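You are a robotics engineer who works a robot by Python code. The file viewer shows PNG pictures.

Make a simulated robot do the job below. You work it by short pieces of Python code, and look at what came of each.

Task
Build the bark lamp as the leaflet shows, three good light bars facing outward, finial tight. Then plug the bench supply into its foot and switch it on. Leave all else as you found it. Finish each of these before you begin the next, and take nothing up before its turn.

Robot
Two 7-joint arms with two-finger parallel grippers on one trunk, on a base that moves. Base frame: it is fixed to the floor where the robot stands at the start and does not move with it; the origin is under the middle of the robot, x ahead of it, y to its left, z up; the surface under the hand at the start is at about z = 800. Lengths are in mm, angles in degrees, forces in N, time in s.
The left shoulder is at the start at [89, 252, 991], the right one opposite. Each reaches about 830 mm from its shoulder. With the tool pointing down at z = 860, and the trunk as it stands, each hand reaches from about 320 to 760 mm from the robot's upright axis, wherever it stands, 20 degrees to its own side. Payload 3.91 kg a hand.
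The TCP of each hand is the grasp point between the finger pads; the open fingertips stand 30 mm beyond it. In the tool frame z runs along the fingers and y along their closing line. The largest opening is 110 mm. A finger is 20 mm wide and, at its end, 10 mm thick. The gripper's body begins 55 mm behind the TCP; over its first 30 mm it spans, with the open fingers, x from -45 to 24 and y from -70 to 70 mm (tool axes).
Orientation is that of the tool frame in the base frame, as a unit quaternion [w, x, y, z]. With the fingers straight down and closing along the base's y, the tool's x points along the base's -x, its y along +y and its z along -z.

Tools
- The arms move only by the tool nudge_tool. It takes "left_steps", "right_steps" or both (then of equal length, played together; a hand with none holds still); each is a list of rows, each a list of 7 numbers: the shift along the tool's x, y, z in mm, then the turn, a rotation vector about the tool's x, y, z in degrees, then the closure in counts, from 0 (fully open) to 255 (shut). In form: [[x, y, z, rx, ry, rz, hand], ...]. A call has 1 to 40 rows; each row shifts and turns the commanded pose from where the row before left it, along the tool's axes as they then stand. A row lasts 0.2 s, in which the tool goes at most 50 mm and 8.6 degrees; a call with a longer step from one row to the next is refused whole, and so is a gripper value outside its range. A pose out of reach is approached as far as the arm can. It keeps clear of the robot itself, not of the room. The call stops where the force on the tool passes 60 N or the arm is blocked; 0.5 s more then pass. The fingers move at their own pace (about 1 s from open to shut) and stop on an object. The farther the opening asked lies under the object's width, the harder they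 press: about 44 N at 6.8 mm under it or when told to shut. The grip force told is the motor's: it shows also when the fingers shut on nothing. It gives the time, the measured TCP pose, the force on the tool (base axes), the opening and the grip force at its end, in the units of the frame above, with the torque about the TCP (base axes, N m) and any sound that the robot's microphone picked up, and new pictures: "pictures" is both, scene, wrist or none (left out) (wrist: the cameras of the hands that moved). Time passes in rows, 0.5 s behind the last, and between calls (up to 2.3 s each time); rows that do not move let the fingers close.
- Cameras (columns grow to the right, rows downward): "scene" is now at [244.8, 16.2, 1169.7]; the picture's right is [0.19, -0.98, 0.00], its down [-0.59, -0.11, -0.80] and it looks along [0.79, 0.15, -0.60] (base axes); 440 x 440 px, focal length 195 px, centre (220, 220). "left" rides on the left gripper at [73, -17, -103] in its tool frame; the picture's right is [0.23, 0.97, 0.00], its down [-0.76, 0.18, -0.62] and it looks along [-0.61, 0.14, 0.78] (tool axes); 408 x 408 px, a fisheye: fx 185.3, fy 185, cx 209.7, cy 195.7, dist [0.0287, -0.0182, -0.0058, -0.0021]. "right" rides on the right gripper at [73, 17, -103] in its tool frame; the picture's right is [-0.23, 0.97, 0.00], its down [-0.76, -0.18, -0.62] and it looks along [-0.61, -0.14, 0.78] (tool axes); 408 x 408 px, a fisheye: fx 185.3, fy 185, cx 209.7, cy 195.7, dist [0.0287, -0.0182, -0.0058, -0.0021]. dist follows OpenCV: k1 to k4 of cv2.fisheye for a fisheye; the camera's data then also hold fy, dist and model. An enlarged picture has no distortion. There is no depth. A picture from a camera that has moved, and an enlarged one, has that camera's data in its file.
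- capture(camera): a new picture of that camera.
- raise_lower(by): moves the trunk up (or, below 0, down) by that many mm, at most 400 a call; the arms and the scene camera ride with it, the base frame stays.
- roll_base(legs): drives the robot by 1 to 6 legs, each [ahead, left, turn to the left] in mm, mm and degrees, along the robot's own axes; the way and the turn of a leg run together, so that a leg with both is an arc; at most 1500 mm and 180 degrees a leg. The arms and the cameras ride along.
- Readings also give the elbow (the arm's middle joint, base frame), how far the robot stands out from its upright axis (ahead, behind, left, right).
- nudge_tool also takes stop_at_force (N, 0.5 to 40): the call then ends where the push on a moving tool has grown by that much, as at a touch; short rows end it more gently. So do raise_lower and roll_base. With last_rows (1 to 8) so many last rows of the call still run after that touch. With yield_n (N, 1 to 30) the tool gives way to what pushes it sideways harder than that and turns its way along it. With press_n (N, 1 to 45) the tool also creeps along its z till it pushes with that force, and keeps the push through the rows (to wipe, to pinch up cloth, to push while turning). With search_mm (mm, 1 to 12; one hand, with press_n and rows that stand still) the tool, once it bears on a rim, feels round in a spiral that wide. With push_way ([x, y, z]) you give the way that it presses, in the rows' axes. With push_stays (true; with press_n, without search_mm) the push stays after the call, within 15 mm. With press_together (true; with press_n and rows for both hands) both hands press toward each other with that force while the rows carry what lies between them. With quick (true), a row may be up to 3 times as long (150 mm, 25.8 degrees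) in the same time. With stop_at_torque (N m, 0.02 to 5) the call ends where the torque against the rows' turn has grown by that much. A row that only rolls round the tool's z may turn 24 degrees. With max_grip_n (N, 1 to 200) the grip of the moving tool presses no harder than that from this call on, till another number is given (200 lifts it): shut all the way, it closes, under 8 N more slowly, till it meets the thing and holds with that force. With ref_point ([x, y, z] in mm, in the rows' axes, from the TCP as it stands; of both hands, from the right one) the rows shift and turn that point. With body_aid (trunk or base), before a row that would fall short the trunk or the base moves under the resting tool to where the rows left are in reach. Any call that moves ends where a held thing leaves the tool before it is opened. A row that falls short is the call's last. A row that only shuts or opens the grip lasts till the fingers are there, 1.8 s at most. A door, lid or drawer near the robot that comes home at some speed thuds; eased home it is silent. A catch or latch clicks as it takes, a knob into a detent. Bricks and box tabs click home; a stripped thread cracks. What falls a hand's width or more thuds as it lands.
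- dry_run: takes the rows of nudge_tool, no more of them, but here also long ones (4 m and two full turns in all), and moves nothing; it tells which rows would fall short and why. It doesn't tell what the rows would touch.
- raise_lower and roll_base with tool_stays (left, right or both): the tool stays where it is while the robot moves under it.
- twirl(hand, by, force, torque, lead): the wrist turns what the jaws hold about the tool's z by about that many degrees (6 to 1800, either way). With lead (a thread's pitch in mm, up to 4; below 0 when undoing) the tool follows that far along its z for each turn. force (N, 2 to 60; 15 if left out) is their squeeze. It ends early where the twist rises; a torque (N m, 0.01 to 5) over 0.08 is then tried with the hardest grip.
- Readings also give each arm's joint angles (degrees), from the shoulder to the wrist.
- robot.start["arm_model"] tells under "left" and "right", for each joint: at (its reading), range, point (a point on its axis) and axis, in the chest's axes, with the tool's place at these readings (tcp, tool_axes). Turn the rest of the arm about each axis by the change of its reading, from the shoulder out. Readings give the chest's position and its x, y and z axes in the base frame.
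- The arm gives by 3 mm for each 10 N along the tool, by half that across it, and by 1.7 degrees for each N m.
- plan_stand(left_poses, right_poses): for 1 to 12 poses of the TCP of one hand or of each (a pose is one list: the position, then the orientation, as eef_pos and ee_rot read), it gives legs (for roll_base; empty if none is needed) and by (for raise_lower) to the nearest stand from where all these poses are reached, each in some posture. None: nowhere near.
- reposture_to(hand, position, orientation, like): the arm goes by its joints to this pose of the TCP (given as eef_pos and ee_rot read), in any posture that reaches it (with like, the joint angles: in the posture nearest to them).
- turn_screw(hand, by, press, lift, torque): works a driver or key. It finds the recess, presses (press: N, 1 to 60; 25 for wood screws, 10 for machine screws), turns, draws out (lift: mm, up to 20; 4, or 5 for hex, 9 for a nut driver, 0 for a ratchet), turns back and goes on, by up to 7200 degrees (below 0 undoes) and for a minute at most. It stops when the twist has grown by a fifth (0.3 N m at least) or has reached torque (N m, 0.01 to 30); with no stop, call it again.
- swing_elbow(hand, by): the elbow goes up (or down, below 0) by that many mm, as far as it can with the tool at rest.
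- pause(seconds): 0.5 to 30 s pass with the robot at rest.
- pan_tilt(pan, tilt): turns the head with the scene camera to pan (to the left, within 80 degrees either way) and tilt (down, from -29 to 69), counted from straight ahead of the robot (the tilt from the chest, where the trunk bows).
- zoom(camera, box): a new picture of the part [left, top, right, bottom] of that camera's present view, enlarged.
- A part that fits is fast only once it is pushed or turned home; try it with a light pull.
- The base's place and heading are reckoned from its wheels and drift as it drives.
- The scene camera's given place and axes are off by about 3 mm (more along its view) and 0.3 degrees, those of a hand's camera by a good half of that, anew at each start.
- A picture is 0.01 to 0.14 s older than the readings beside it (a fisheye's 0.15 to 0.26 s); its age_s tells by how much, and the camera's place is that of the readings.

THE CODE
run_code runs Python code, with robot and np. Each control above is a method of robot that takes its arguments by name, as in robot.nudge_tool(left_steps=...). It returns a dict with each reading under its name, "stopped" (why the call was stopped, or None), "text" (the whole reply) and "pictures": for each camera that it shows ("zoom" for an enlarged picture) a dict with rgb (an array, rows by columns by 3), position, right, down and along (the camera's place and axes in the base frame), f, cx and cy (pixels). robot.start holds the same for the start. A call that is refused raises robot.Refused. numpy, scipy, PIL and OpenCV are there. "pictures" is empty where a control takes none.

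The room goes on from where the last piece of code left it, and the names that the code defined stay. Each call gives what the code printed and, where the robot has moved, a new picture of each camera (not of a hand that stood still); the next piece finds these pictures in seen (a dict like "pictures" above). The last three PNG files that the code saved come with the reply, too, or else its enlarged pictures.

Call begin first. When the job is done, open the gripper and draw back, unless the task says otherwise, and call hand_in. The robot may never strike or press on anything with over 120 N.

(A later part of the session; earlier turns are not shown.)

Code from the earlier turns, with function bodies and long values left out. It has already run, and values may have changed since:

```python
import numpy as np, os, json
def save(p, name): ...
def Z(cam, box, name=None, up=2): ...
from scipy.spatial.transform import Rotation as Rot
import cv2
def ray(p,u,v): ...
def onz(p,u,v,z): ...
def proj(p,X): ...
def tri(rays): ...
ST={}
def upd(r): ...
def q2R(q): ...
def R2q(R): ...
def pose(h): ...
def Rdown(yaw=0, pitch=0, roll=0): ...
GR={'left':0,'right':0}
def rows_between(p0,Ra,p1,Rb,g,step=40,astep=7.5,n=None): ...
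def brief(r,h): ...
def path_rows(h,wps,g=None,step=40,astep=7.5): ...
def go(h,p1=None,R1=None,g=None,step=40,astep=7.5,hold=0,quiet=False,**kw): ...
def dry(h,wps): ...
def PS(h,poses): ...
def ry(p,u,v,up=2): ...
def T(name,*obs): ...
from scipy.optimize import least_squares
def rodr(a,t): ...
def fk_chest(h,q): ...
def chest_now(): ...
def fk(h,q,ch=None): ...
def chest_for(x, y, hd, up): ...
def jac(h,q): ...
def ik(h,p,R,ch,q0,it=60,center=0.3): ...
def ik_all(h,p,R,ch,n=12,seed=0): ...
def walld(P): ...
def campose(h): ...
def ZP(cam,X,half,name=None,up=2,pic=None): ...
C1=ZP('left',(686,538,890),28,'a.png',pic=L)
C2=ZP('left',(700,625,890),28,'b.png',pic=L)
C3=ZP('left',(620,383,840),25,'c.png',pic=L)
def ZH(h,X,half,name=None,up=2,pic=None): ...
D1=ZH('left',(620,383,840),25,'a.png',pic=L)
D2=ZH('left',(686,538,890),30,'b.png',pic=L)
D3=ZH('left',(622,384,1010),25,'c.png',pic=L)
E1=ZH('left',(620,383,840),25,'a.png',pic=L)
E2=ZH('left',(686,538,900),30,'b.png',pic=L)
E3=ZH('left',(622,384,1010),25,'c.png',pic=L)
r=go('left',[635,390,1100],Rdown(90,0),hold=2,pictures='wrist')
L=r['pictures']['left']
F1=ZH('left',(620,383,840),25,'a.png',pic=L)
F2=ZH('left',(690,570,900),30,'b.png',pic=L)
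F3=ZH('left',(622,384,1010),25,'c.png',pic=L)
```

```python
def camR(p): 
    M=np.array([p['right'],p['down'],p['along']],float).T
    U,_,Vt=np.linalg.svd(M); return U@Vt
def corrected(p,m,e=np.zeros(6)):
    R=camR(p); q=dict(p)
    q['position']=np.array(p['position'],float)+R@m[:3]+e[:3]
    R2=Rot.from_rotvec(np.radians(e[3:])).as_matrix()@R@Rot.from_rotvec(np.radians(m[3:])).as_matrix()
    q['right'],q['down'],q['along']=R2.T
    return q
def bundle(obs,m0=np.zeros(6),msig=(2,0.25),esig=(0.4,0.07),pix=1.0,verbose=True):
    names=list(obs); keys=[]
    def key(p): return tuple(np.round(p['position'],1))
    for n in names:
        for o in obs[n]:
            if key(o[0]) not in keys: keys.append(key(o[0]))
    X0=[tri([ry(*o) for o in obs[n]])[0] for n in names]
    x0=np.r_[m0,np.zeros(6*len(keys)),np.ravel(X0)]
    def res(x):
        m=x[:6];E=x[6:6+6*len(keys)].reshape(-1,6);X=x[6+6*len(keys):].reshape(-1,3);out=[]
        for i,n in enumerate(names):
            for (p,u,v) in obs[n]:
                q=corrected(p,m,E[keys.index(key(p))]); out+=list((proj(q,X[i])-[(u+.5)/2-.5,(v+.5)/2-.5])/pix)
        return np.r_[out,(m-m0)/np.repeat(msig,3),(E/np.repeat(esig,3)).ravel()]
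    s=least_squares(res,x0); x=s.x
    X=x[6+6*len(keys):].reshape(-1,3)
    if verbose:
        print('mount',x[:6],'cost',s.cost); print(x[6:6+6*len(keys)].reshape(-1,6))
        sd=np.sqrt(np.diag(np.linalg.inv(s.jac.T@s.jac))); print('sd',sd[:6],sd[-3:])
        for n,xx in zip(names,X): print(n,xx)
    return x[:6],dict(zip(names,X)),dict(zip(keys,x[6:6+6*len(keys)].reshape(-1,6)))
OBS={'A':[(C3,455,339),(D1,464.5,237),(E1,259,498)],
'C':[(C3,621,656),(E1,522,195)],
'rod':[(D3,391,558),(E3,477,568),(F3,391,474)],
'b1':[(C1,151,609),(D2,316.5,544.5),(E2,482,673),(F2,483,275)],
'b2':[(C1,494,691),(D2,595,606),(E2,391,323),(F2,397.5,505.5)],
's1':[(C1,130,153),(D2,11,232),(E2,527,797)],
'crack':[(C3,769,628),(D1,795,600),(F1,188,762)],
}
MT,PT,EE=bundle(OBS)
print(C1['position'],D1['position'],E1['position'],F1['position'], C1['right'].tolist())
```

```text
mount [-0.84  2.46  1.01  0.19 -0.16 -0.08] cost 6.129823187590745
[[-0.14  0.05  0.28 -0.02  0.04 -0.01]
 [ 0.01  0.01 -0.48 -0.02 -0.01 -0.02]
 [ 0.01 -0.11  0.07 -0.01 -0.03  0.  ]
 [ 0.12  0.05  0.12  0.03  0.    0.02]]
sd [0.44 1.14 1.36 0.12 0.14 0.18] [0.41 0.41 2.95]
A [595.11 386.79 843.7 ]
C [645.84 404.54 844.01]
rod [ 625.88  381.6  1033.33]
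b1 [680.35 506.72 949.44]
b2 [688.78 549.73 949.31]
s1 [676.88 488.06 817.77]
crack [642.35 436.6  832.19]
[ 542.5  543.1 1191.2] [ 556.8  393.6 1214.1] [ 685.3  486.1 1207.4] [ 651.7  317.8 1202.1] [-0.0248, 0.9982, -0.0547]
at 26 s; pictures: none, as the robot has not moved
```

```python
def cor(p):
    k=tuple(np.round(p['position'],1))
    return corrected(p,MT,EE.get(k,np.zeros(6)))
def OZ(p,u,v,z,up=2): return onz(cor(p),(u+.5)/up-.5,(v+.5)/up-.5,z)
def rect(p,c,z,nm=''):
    P=np.array([OZ(p,u,v,z) for u,v in c]); e=[P[(i+1)%4]-P[i] for i in range(4)]
    a=(e[0]-e[2])/2;b=(e[1]-e[3])/2
    if np.linalg.norm(a)<np.linalg.norm(b): a,b=b,a
    print(nm,P.mean(0),'len %.1f wid %.1f'%(np.linalg.norm(a),np.linalg.norm(b)),'long dir %.1f'%(np.degrees(np.arctan2(a[1],a[0]))%180)); return P.mean(0)
def circ(p,pts,z,nm=''):
    P=np.array([OZ(p,u,v,z)[:2] for u,v in pts]); A=np.c_[2*P,np.ones(len(P))]
    s=np.linalg.lstsq(A,(P**2).sum(1),rcond=None)[0]; r=np.sqrt(s[2]+s[0]**2+s[1]**2)
    print(nm,s[:2],'r %.2f'%r,'res',(np.linalg.norm(P-s[:2],axis=1)-r).round(1)); return s[:2],r
zs=843.8
rect(C3,[(419,311),(486,331),(490,367),(424,347)],zs,'A');rect(D1,[(424,205),(513,226),(505,268),(416,248)],zs,'A');rect(E1,[(227,462),(261,451),(291,533),(258,545)],zs,'A')
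rect(D1,[(431,214),(505,231),(501,250),(427,232)],zs-1,'A inner')
rect(C3,[(620,621),(643,645),(622,690),(598,667)],zs,'C');rect(E1,[(480,163),(574,182),(565,228),(470,207)],zs,'C')
rect(F1,[(311,140),(409,128),(412,178),(316,191)],zs,'B')
rect(C1,[(108,578),(202,598),(194,641),(101,620)],949.4,'b1');rect(E2,[(457,634),(486,628),(506,709),(478,720)],949.4,'b1');rect(D2,[(286,519),(362,534),(347,570),(271,555)],949.4,'b1')
rect(C1,[(455,661),(543,680),(533,722),(444,701)],949.4,'b2');rect(E2,[(361,277),(394,263),(420,369),(390,383)],949.4,'b2')
rect(C2,[(175,620),(255,638),(239,673),(158,655)],949.4,'b3')
rect(C2,[(474,692),(554,709),(536,744),(457,727)],949.4,'b4')
circ(D1,[(107,430),(420,117),(732,470),(180,660),(590,742),(200,202),(650,232)],843,'spigot')
circ(D3,[(183,340),(410,104),(663,350),(440,590),(260,510),(590,520),(260,172)],990,'post top')
circ(E3,[(246,255),(480,42),(717,255),(530,455),(330,410),(660,390)],990,'post top')
circ(E3,[(246,255),(480,42),(717,255),(530,455),(330,410),(660,390)],992,'post top')
circ(D3,[(183,340),(410,104),(663,350),(440,590),(260,510),(590,520),(260,172)],992,'post top')
print(OZ(C1,205,145,817),OZ(C1,290,163,817),OZ(C1,475,216,817),OZ(C1,555,235,817))
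```

```text
A [595.17 387.06 843.8 ] len 12.5 wid 5.2 long dir 78.8
A [595.09 386.73 843.8 ] len 12.1 wid 5.2 long dir 80.7
A [595.04 386.72 843.8 ] len 12.1 wid 5.0 long dir 79.3
A inner [594.57 386.9  842.8 ] len 10.1 wid 2.3 long dir 80.4
C [645.93 404.55 843.8 ] len 11.7 wid 5.9 long dir 139.2
C [645.83 404.41 843.8 ] len 12.6 wid 5.6 long dir 140.7
B [635.73 352.7  843.8 ] len 12.7 wid 5.6 long dir 19.1
b1 [680.27 506.66 949.4 ] len 11.7 wid 5.7 long dir 80.1
b1 [680.34 506.69 949.4 ] len 12.0 wid 5.5 long dir 77.9
b1 [680.54 506.94 949.4 ] len 11.6 wid 5.7 long dir 80.3
b2 [688.69 549.64 949.4 ] len 11.5 wid 5.7 long dir 79.6
b2 [688.8  549.55 949.4 ] len 11.5 wid 5.4 long dir 78.9
b3 [697.09 592.57 949.4 ] len 11.5 wid 5.5 long dir 79.8
b4 [705.52 635.48 949.4 ] len 11.7 wid 5.6 long dir 80.3
spigot [625.21 381.09] r 43.85 res [-0.1 -0.1 -0.1 -0.1  0.2  0.3  0. ]
post top [624.81 381.78] r 19.40 res [ 0.2  0.2  0.1  0.4 -0.2 -0.3 -0.3]
post top [626.69 382.93] r 19.42 res [ 0.1 -0.1  0.1 -0.2 -0.   0.1]
post top [627.21 383.86] r 19.24 res [ 0.1 -0.1  0.1 -0.2 -0.   0.1]
post top [624.23 381.88] r 19.22 res [ 0.2  0.2  0.1  0.3 -0.2 -0.3 -0.3]
[675.59 500.08 817.  ] [677.54 513.75 817.  ] [683.88 544.01 817.  ] [686.09 557.29 817.  ]
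at 26 s; pictures: none, as the robot has not moved
```

```python
CEN=np.array([625.5,381.3]); ZS=843.8
BARS={1:np.array([680.35,506.7]),2:np.array([688.75,549.6]),4:np.array([705.5,635.5])}
def cnt(w): return int(round(255*(1-w/110)))
def rest(h=None):
    return upd(robot.pause(seconds=0.5))
def settle(h,p1,R1,tol=0.3,n=3,**kw):
    for i in range(n):
        p,R=pose(h)
        if np.linalg.norm(p-p1)<tol and np.degrees((R.inv()*R1).magnitude())<0.2: break
        r=go(h,p1,R1,hold=1,quiet=True,**kw)
    p,R=pose(h); print('settled err',p-p1,np.degrees((R1.inv()*R).as_rotvec()))
RB=Rdown(-11)
def bar_tcp(xy,R,z): return np.r_[xy,z]+R.apply([3,0,0])
go('left',[650,450,1100],RB,g=cnt(34),quiet=True)
go('left',bar_tcp(BARS[1],RB,1060),RB,quiet=True)
r=go('left',bar_tcp(BARS[1],RB,990),RB,step=25,hold=2,pictures='wrist')
print(bar_tcp(BARS[1],RB,990))
L=r['pictures']['left']
H1=ZH('left',np.r_[BARS[1],955],40,'a.png',pic=L)
H2=ZP('scene',np.r_[BARS[1],955],37,'b.png')
```

```text
left t 31.0 pos [675.  506.8 989.1] z [-0.    0.01 -1.  ] yaw -10.9 F [-0.2, -0.4, -1.0] T [0.0, 0.03, -0.01] w 34.1 g 0.0 elb [385.6, 604.5, 1216.0] stopped: None
[677.41 507.27 990.  ]
at 31 s; pictures: scene, left, a.png, b.png
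```

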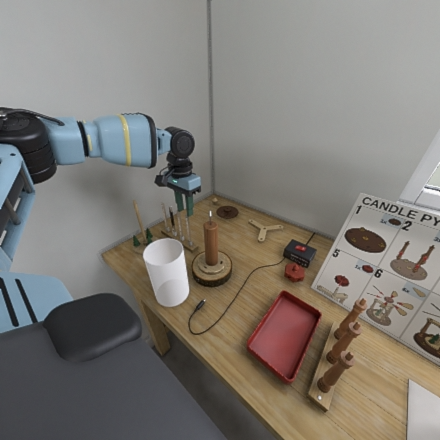

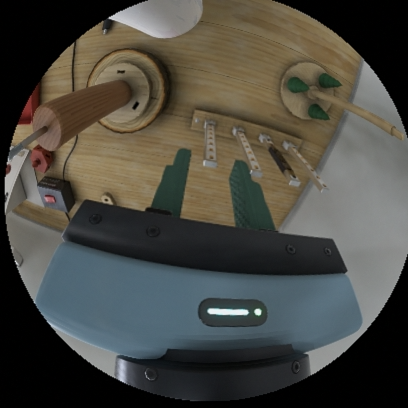

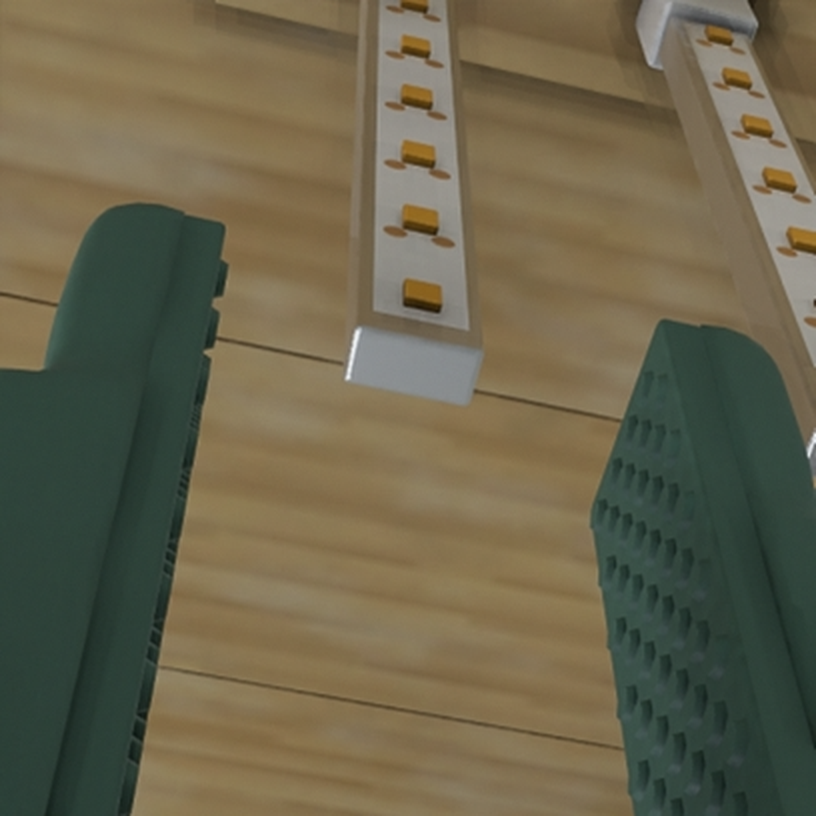

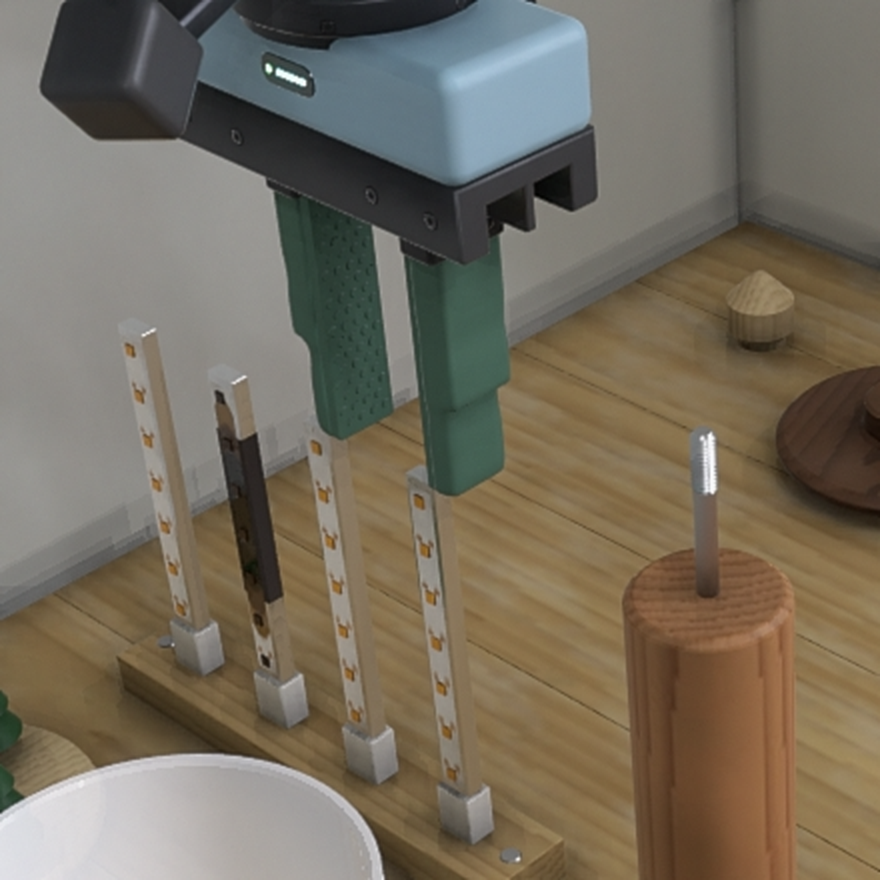

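```python
CAM={'left':(np.array([73,-17,-103.]),None)}
def intool(p,u,v,axis,val,up=2):
    o,d=ray(cor(p),(u+.5)/up-.5,(v+.5)/up-.5)
    o=p['tR'].inv().apply(o-p['tp']); d=p['tR'].inv().apply(d)
    return o+d*(val-o[axis])/d[axis]
rest(); H1['tp'],H1['tR']=pose('left'); print(pose('left')[0], H1['position'], H1['tR'].inv().apply(H1['position']-H1['tp']))
for u,v in [(225,224),(662,320),(591,514)]: print(intool(H1,u,v,2,30))
rect(H1,[(356,326),(483,349),(470,405),(345,380)],949.4,'b1')
tgt=bar_tcp(BARS[1],RB,990)
for i in range(3):
    r=go('left',tgt,RB,hold=1,quiet=True); p,R=pose('left'); print(p-tgt,np.degrees((RB.inv()*R).as_rotvec()))
```

```text
[675.2 506.6 989.4] [ 599.2  502.2 1091.9] [  74.06  -18.1  -102.42]
[  9.19 -19.09  30.  ]
[ 9.1  17.28 30.  ]
[-10.48  17.12  30.  ]
b1 [679.96 505.55 949.4 ] len 11.6 wid 5.7 long dir 80.1
[-0.11  0.33  0.6 ] [ 0.09 -0.24 -0.09]
[-0.21  0.13  0.5 ] [ 0.09 -0.24 -0.09]
[-0.81 -0.17  0.1 ] [-0.06  0.58  0.59]
at 33 s; pictures: scene
```

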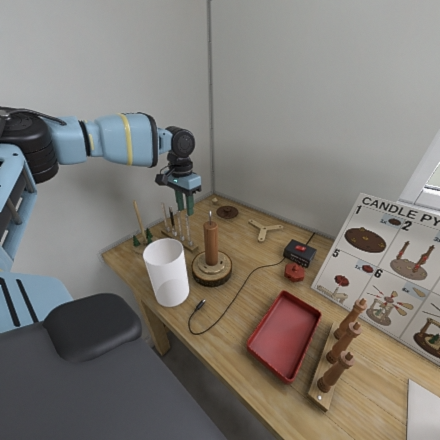

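```python
for i in range(4):
    rest(); p,R=pose('left'); c=robot.capture(camera='left'); L=c['pictures']['left']
    print(p,np.degrees((RB.inv()*R).as_rotvec()),L['position'],R.inv().apply(L['position']-p),R.inv().apply(L['along']).round(4),R.inv().apply(L['right']).round(4),ST['left_joint angles'],ST['chest position'])
print(c['text'], c.keys())
```

```text
[676.6 507.3 989.7] [-0.06  0.58  0.48] [ 603.3  505.  1094.1] [  72.43  -16.74 -103.69] [-0.61  0.14  0.78] [0.23 0.97 0.  ] [-22.5, 121.8, 42.3, 80.7, 111.6, -81.2, 12.0] [109.1, 123.4, 1123.7]
[676.6 507.3 989.7] [-0.06  0.58  0.48] [ 603.3  505.1 1094.1] [  72.45  -16.64 -103.69] [-0.61  0.14  0.78] [0.23 0.97 0.  ] [-22.5, 121.8, 42.3, 80.7, 111.6, -81.2, 12.0] [109.1, 123.4, 1123.7]
[676.6 507.3 989.8] [-0.06  0.58  0.48] [ 603.3  505.1 1094.1] [  72.45  -16.64 -103.59] [-0.61  0.14  0.78] [0.23 0.97 0.  ] [-22.5, 121.8, 42.3, 80.7, 111.6, -81.2, 12.0] [109.1, 123.4, 1123.7]
[676.6 507.3 989.8] [-0.06  0.58  0.48] [ 603.3  505.  1094.1] [  72.43  -16.74 -103.59] [-0.61  0.14  0.78] [0.23 0.97 0.  ] [-22.5, 121.8, 42.3, 80.7, 111.6, -81.2, 12.0] [109.1, 123.4, 1123.7]
taken dict_keys(['stopped', 'text', 'taken', 'pictures'])
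at 35 s; pictures: scene
```

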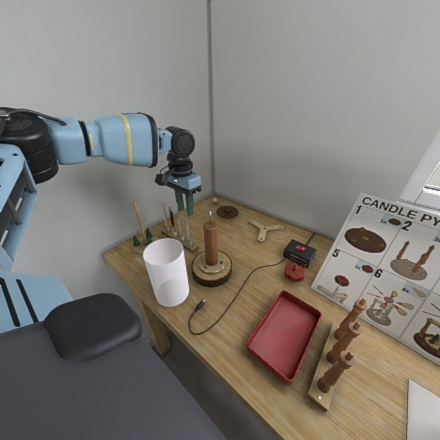

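```python
SAMP=[]
def samp(p,tp,tR): SAMP.append((tR.inv().apply(p['position']-tp), tR.inv()*Rot.from_matrix(camR(p))))
for c in (C1,D1,E1,F1,H1): samp(c,c['tp'],c['tR'])
samp(L,*pose('left')); samp(robot.start['pictures']['left'],np.array(robot.start['left_eef_pos']),q2R(robot.start['left_ee_rot']))
def nominal():
    t=np.mean([s[0] for s in SAMP],0); R=Rot.concatenate([s[1] for s in SAMP]).mean(); return t,R
tn,Rn=nominal(); print(tn,Rn.as_matrix().T.round(4).tolist())
for t,R in SAMP: print(t-tn,np.degrees((R*Rn.inv()).as_rotvec()))
# joint based
p,R,_=fk('left',ST['left_joint angles']); print(p,np.degrees((RB.inv()*Rot.from_matrix(R)).as_rotvec()))
```

```text
[  72.77  -17.23 -102.94] [[0.227, 0.9739, 0.0003], [-0.7612, 0.1776, -0.6238], [-0.6075, 0.1414, 0.7816]]
[-0.56  1.31  1.77] [-0.11  0.05  0.08]
[-0.89 -1.29 -1.07] [0.03 0.03 0.01]
[ 0.43 -0.44 -0.11] [ 0.    0.04 -0.06]
[ 0.19  0.32 -0.66] [-0.04  0.16  0.07]
[ 1.29 -0.87  0.53] [ 0.01 -0.1  -0.02]
[-0.33  0.49 -0.64] [ 0.05 -0.05 -0.12]
[-0.13  0.47  0.19] [ 0.05 -0.12  0.04]
[676.37 508.04 988.92] [0.03 0.49 0.4 ]
at 35 s; pictures: none, as the robot has not moved
```

```python
tgt=bar_tcp(BARS[1],RB,959.4)
r=go('left',tgt,RB,step=8,hold=1,stop_at_force=5)
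def grip(h,g,n=3,**kw):
    GR[h]=g; r=upd(robot.nudge_tool(**{h+'_steps':[[0,0,0,0,0,0,int(g)]]*n},**kw)); brief(r,h); return r
p,R=pose('left'); print(p-tgt,np.degrees((RB.inv()*R).as_rotvec()))
r=grip('left',255,pictures='wrist'); L=r['pictures']['left']
H3=ZH('left',np.r_[BARS[1],890],45,'a.png',pic=L)
H4=ZP('scene',np.r_[BARS[1],900],37,'b.png')
```

```text
left t 36.9 pos [678.8 506.  960.3] z [ 0. -0. -1.] yaw -10.9 F [0.0, 0.3, 0.7] T [-0.03, -0.03, 0.02] w 34.1 g 0.0 elb [389.5, 603.9, 1208.5] stopped: None
[ 1.39 -1.27  0.9 ] [-0.01 -0.11 -0.09]
left t 38.0 pos [678.8 506.1 960.2] z [ 0. -0. -1.] yaw -10.9 F [-0.1, 0.2, 0.5] T [0.03, -0.02, 0.04] w 10.7 g 43.6 elb [389.5, 603.9, 1208.5] stopped: None
at 38 s; pictures: scene, left, a.png, b.png
```

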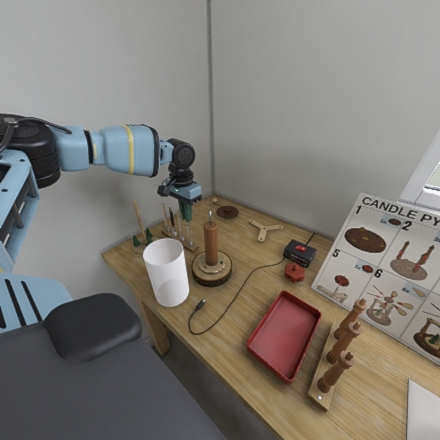

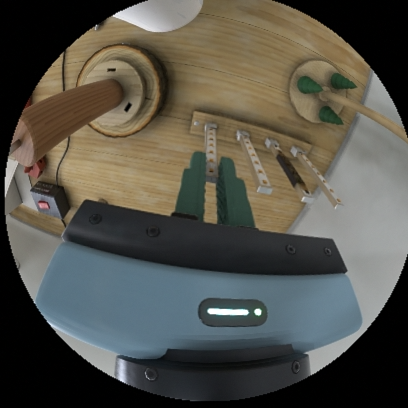

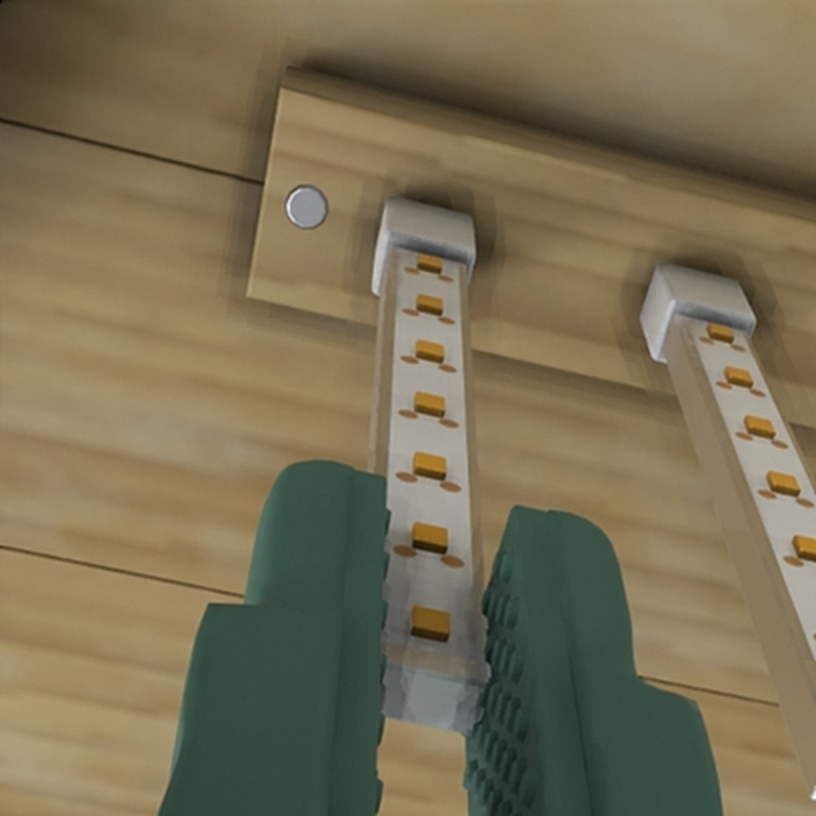

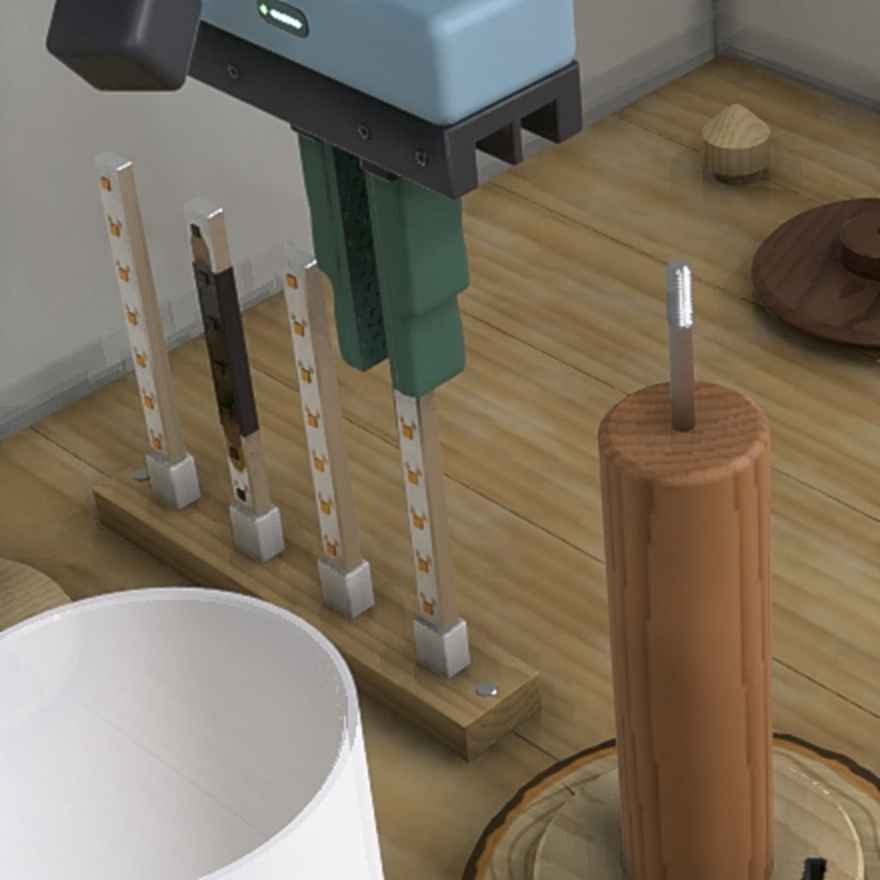

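```python
def rel(h,d,n=1,hold=0,quiet=False,**kw):
    # shift d given in base axes
    p,R=pose(h); dt=R.inv().apply(np.array(d,float))/n
    rows=[[float(dt[0]),float(dt[1]),float(dt[2]),0,0,0,int(GR[h])]]*n+[[0,0,0,0,0,0,int(GR[h])]]*hold
    r=upd(robot.nudge_tool(**{h+'_steps':rows},**kw))
    if not quiet: brief(r,h)
    return r
r=rel('left',[0,0,16],n=8,stop_at_force=15)
r=rel('left',[0,0,44],n=3,hold=2,pictures='wrist'); L=r['pictures']['left']
H5=ZH('left',np.r_[BARS[1],890],25,'a.png',pic=L)
H6=ZP('scene',np.r_[BARS[1],860],22,'b.png')
```

```text
left t 40.1 pos [678.2 507.6 975.6] z [ 0. -0. -1.] yaw -10.9 F [0.9, -0.7, -0.6] T [0.02, 0.02, 0.0] w 10.7 g 43.9 elb [389.2, 603.0, 1214.1] stopped: None
left t 41.4 pos [ 678.1  508.3 1020.9] z [ 0. -0. -1.] yaw -10.9 F [-0.1, 0.4, -0.1] T [-0.01, 0.03, -0.02] w 10.7 g 44.4 elb [380.0, 599.9, 1227.0] stopped: None
at 41 s; pictures: scene, left, a.png, b.png
```

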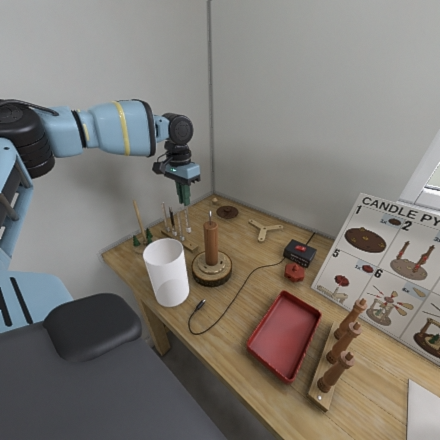

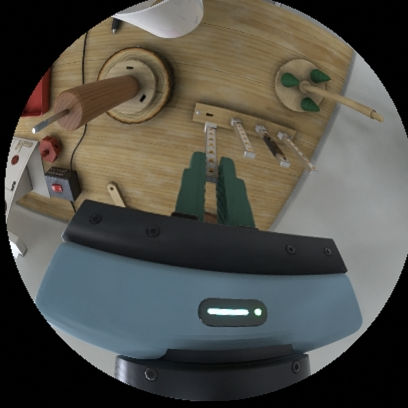

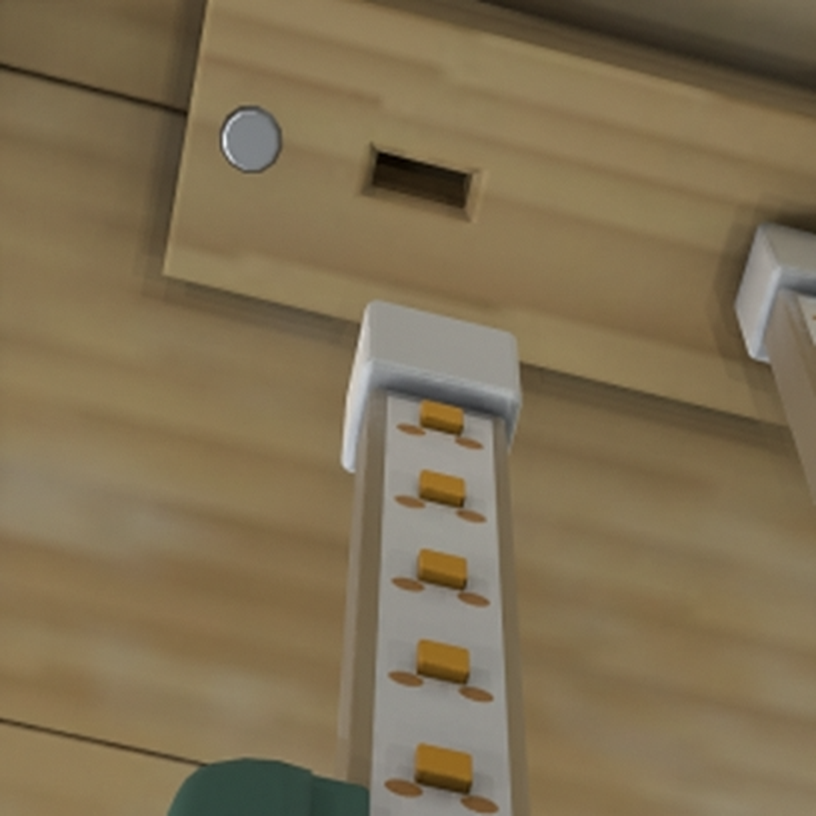

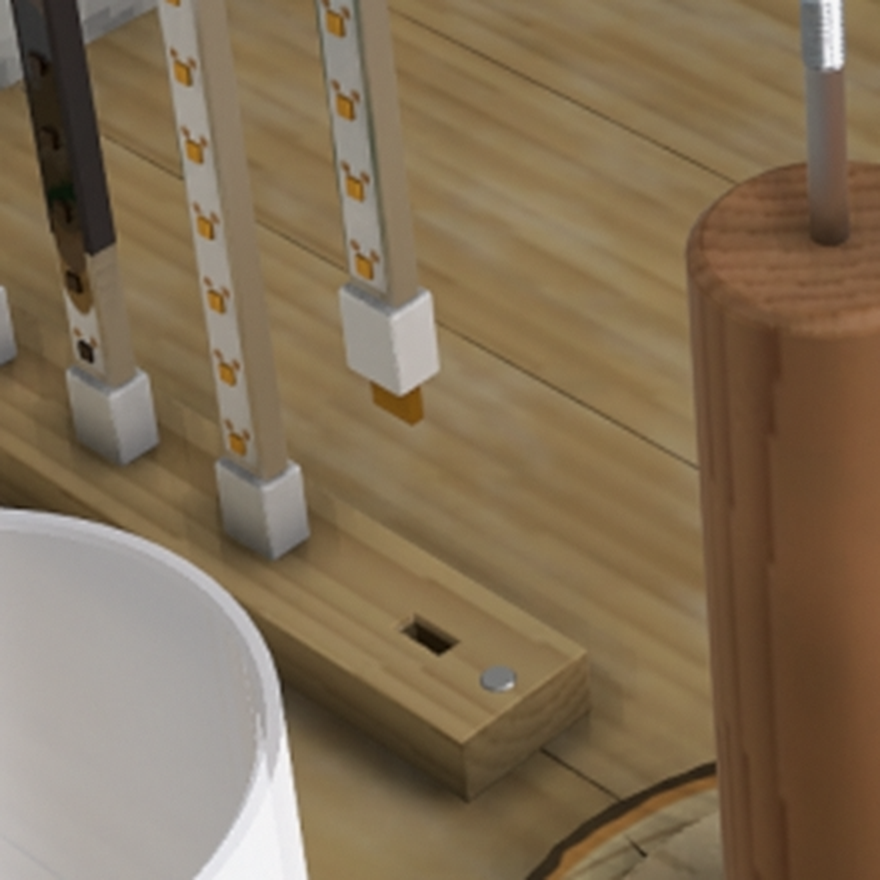

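```python
ZR=817.0
sl=rect(H5,[(370,144),(481,169),(473,221),(361,193)],ZR,'rack slot1'); sc=OZ(H5,251,139,ZR+0.8)
sl3=OZ(H3,306,206,ZR+0.8)+(sl-sc)
TN=np.array([72.8,-17.1,-103.0]); RN=Rn
def toolpose(p):
    R=Rot.from_matrix(camR(p))*RN.inv(); return np.array(p['position'])-R.apply(TN),R
tp,tR=toolpose(H3); SEAT=tR.inv().apply(sl3-tp); print(sl3,tp,H3['tp'],'SEAT',SEAT)
def T2(p,u,v,axis,val,up=2):
    tp,tR=toolpose(p); o,d=ray(corrected(p,MT),(u+.5)/up-.5,(v+.5)/up-.5)
    o=tR.inv().apply(o-tp); d=tR.inv().apply(d); return o+d*(val-o[axis])/d[axis]
print('collar seated',T2(H3,387,198,2,SEAT[2]),T2(H3,472,216,2,SEAT[2]))
print('collar free',T2(H5,371,300,2,SEAT[2]),T2(H5,516,334,2,SEAT[2]))
SLOT={'A':(np.array([595.1,386.8,ZS]),-10.4),'B':(np.array([635.75,352.6,ZS]),109.6),'C':(np.array([645.85,404.45,ZS]),-130.4)}
def hover(s,hh,dr=0):
    X,yw=SLOT[s]; R=Rdown(yw); return X-R.apply(SEAT)+[0,0,hh]+R.apply([dr,0,0]),R
def gopath(h,wps,step=30,astep=7.5,hold=2,quiet=False,**kw):
    rows=path_rows(h,wps,GR[h],step,astep)+[[0,0,0,0,0,0,int(GR[h])]]*hold
    r=upd(robot.nudge_tool(**{h+'_steps':rows},**kw))
    if not quiet: brief(r,h)
    return r
pA,RA=hover('A',28)
r=gopath('left',[([610,445,1022],RA),([572,412,1022],RA),(hover('A',35,15)[0],RA)],step=20,hold=0)
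r=go('left',pA,RA,step=6,hold=2,pictures='wrist'); print(pA)
L=r['pictures']['left']
J1=ZH('left',SLOT['A'][0],28,'a.png',pic=L)
J2=ZP('scene',SLOT['A'][0]+[0,0,10],22,'b.png')
```

```text
rack slot1 [679.78 505.58 817.  ] len 12.4 wid 5.2 long dir 79.8
[680.43 506.98 817.  ] [677.54 507.5  959.66] [678.8 506.1 960.2] SEAT [ -2.6    0.13 142.66]
collar seated [  1.4   -6.66 142.66] [  1.79   6.94 142.66]
collar free [  1.73  -6.69 142.66] [  1.83   6.71 142.66]
left t 43.8 pos [ 576.7  389.  1020.6] z [-0. -0. -1.] yaw -10.3 F [-0.7, 0.2, 0.2] T [0.02, -0.02, -0.03] w 10.7 g 43.8 elb [361.4, 608.4, 1244.9] stopped: None
left t 45.0 pos [ 594.9  387.3 1013.3] z [-0. -0. -1.] yaw -10.3 F [-0.2, 0.7, -0.6] T [0.02, 0.01, -0.05] w 10.7 g 44.2 elb [375.9, 599.9, 1246.9] stopped: None
[ 592.51  387.14 1014.46]
at 45 s; pictures: scene, left, a.png, b.png
```

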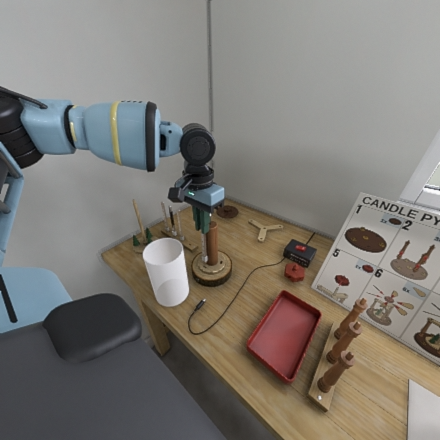

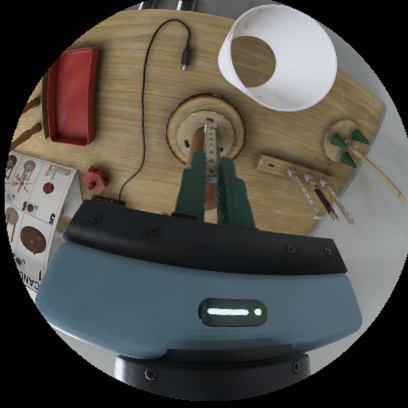

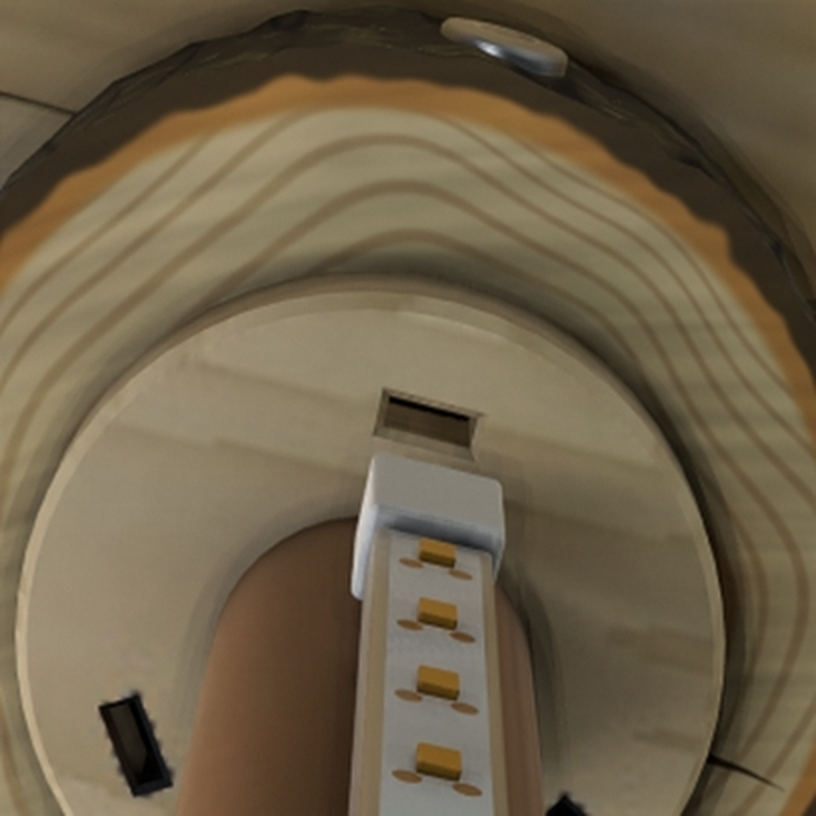

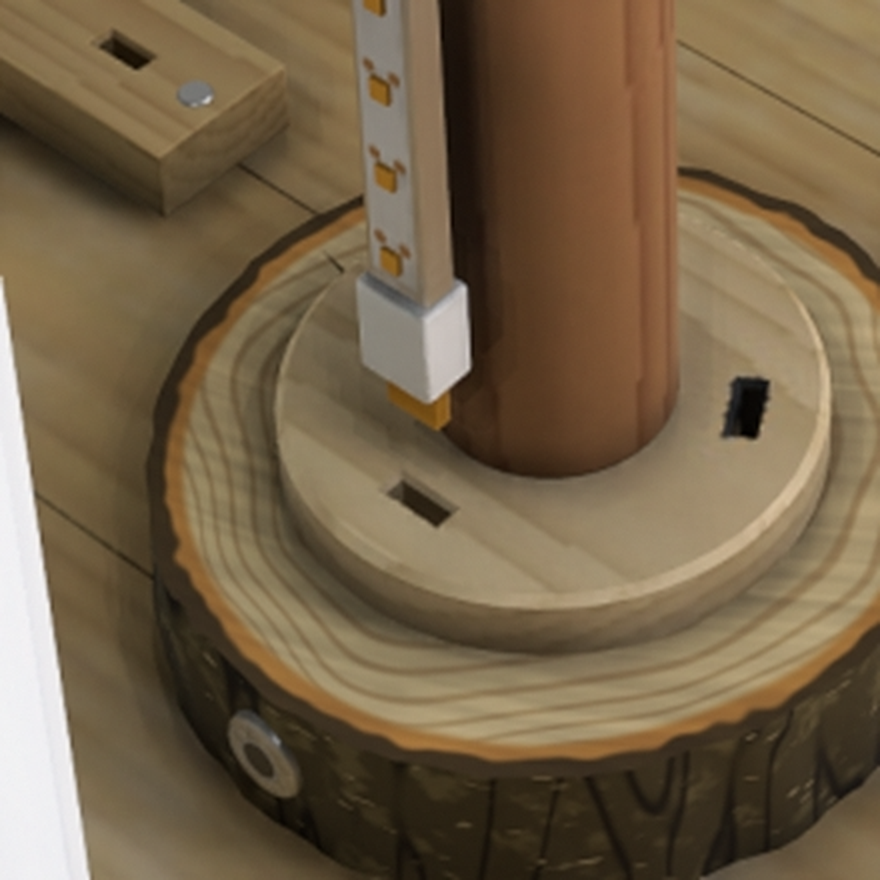

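```python
def ortho(p,z,c,half,res=0.15,raw=False):
    q=p if raw else cor(p)
    n=int(2*half/res); g=(np.arange(n)-(n-1)/2)*res
    # picture: up = +x, left = +y
    X=c[0]-g[:,None]+0*g[None,:]; Y=c[1]-g[None,:]+0*g[:,None]
    D=np.stack([X,Y,np.full_like(X,z)],-1)-q['position']
    zz=D@q['along']; u=q['f']*(D@q['right'])/zz+q['cx']; v=q['f']*(D@q['down'])/zz+q['cy']
    im=cv2.remap(p['rgb'],u.astype('f4'),v.astype('f4'),cv2.INTER_CUBIC)
    W=p['rgb'].shape[1];H=p['rgb'].shape[0]
    return im,(u>1)&(u<W-2)&(v>1)&(v<H-2),X,Y
def hp(im,s=12):
    g=cv2.cvtColor(im,cv2.COLOR_RGB2GRAY).astype('f4'); g=np.log(g+10); return cv2.GaussianBlur(g,(0,0),1.2)-cv2.GaussianBlur(g,(0,0),s)
def match(pref,pnew,z,c,half,maskf,res=0.15,rng=4):
    a,ma,X,Y=ortho(pref,z,c,half,res); b,mb,_,_=ortho(pnew,z,c,half+rng,res)
    ma=cv2.erode(ma.astype('u1'),np.ones((25,25),'u1'))>0
    k=(b.shape[0]-a.shape[0])//2
    mb=cv2.erode(mb.astype('u1'),np.ones((2*k+9,2*k+9),'u1'))[k:k+a.shape[0],k:k+a.shape[0]]>0
    m=(ma&mb&maskf(X,Y)).astype('f4')
    S=cv2.matchTemplate(hp(b),hp(a),cv2.TM_CCOEFF_NORMED,mask=m); S=np.nan_to_num(S)
    i,j=np.unravel_index(S.argmax(),S.shape)
    di=dj=0
    if 0<i<S.shape[0]-1 and 0<j<S.shape[1]-1:
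        di=0.5*(S[i-1,j]-S[i+1,j])/(S[i-1,j]-2*S[i,j]+S[i+1,j]); dj=0.5*(S[i,j-1]-S[i,j+1])/(S[i,j-1]-2*S[i,j]+S[i,j+1])
    off=(b.shape[0]-a.shape[0])/2
    return np.array([-(i+di-off)*res,-(j+dj-off)*res,0]),float(S.max()),int(m.sum())
def ringmask(s):
    X0,yw=SLOT[s]; a0=np.arctan2(X0[1]-CEN[1],X0[0]-CEN[0])
    def f(X,Y):
        r=np.hypot(X-CEN[0],Y-CEN[1]); a=np.angle(np.exp(1j*(np.arctan2(Y-CEN[1],X-CEN[0])-a0)))
        return (r>47)&(r<61)&(np.abs(a)<np.radians(75))
    return f
def bar_err(p,slotw):
    # where the bar's shoulder and tab tip stand against the slot (as this picture sees it), in tool axes
    tp,tR=toolpose(p); sh=tp+tR.apply(SEAT); tip=tp+tR.apply(SEAT+[0,0,10])
    e=tip-slotw; print('tip-slot base',e,'tool',tR.inv().apply(e),'tilt',np.degrees((Rdown(SLOT[CUR][1]).inv()*tR).as_rotvec())); return e
CUR='A'
sA=rect(J1,[(383,388),(486,414),(477,461),(372,436)],ZS,'A'); bar_err(J1,sA)
print('collar',T2(J1,375,453,2,SEAT[2]),T2(J1,499,482,2,SEAT[2]))
print(match(D1,J1,832,CEN,65,ringmask('A')), sA-SLOT['A'][0])
```

```text
A [595.58 387.12 843.8 ] len 12.4 wid 5.3 long dir 79.6
tip-slot base [ 1.22  0.19 16.83] tool [ -1.19   0.39 -16.83] tilt [ 0.06 -0.08 -0.01]
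collar [  1.57  -6.89 142.66] [  1.69   6.53 142.66]
(array([0.3 , 0.33, 0.  ]), 0.8441298604011536, 54809) [0.48 0.32 0.  ]
at 45 s; pictures: none, as the robot has not moved
```

```python
def look_bar(ref,slot_in_ref,names=('a.png','b.png')):
    J=ZH('left',SLOT[CUR][0],28,names[0])
    d,sc,n=match(ref,J,832,CEN,65,ringmask(CUR)); print('match',d,round(sc,2),n)
    e=bar_err(J,slot_in_ref+d)
    if names[1]: ZP('scene',SLOT[CUR][0]+[0,0,5],20,names[1])
    return e
r=rel('left',[-1.2,-0.2,-13.5],n=3,hold=2)
e=look_bar(J1,sA)
```

```text
left t 46.1 pos [ 592.3  385.7 1000.1] z [-0. -0. -1.] yaw -10.3 F [0.7, -0.6, -0.6] T [-0.01, -0.01, 0.0] w 10.7 g 44.4 elb [375.0, 598.5, 1244.1] stopped: None
match [ 0.64 -0.6   0.  ] 0.99 58849
tip-slot base [-0.17 -0.8   3.19] tool [ 0.02 -0.83 -3.19] tilt [ 0.14  0.   -0.  ]
at 46 s; pictures: scene, left, a.png, b.png
```

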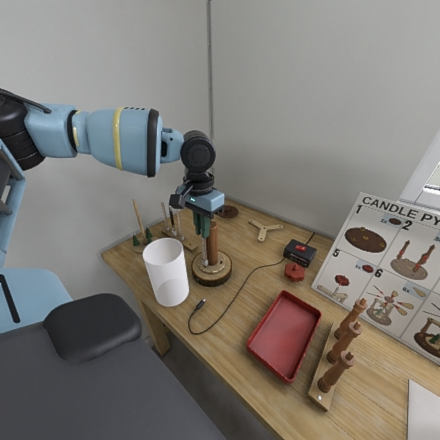

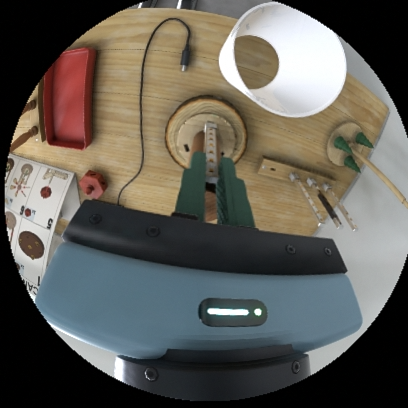

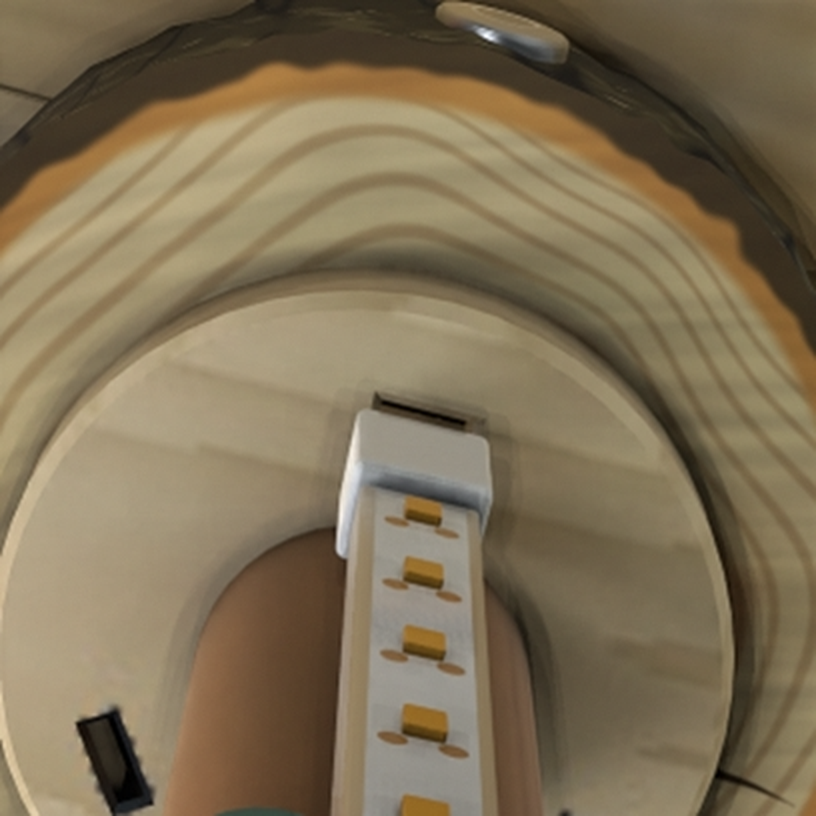

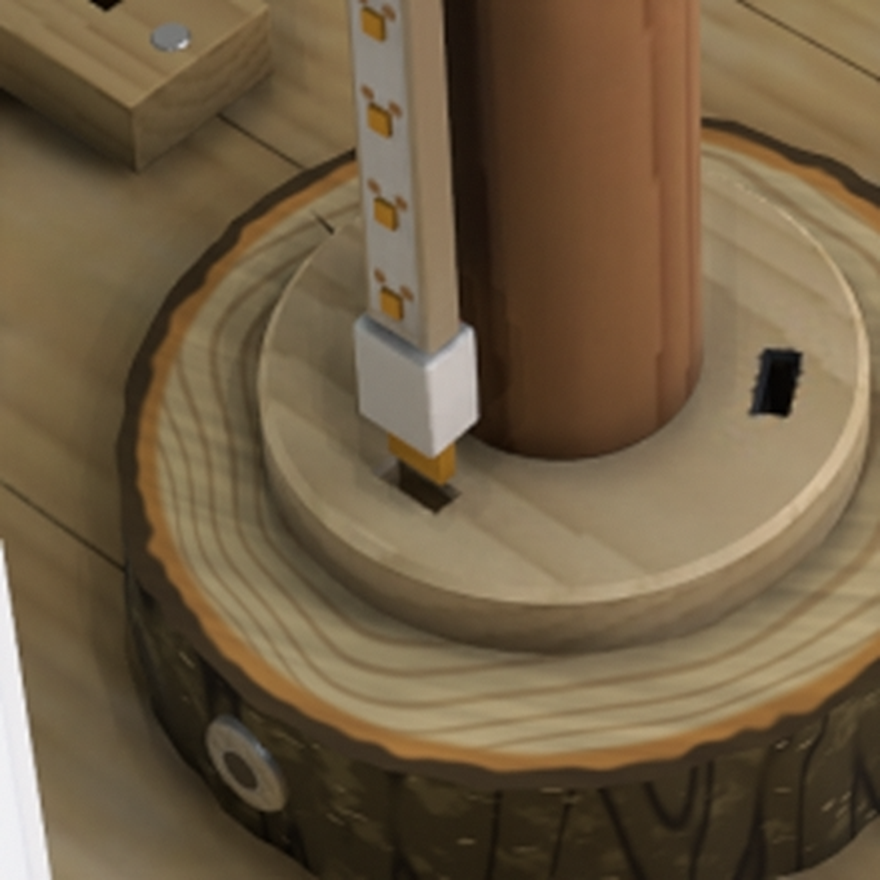

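```python
r=rel('left',[0.17,0.8,-1.5],n=1,hold=2)
e=look_bar(J1,sA,(None,None))
if np.hypot(e[0],e[1])<0.7:
    r=rel('left',[0,0,-9],n=9,stop_at_force=4)
    e=look_bar(J1,sA)
```

```text
left t 46.8 pos [593.9 388.5 999.6] z [-0. -0. -1.] yaw -10.3 F [0.3, -0.4, -0.8] T [0.01, -0.02, -0.02] w 10.7 g 43.4 elb [374.1, 598.5, 1241.3] stopped: None
match [-0.25 -0.27  0.  ] 0.99 59347
tip-slot base [0.03 0.51 4.06] tool [ 0.06  0.5  -4.06] tilt [ 0.06 -0.03 -0.1 ]
left t 49.2 pos [592.5 387.4 992.2] z [-0. -0. -1.] yaw -10.3 F [0.0, 0.5, -0.8] T [0.04, 0.04, 0.0] w 10.7 g 44.5 elb [376.3, 600.9, 1242.7] stopped: stopped in row 9 (left hand): the force on the tool changed by as much as was asked; the commanded pose now lies on the row's line, as far along as the tool got
match [-1.34 -0.48  0.  ] 0.99 54829
tip-slot base [-0.16  0.28 -4.72] tool [0.2  0.26 4.72] tilt [ 0.14  0.09 -0.02]
at 49 s; pictures: scene, left, a.png, b.png
```

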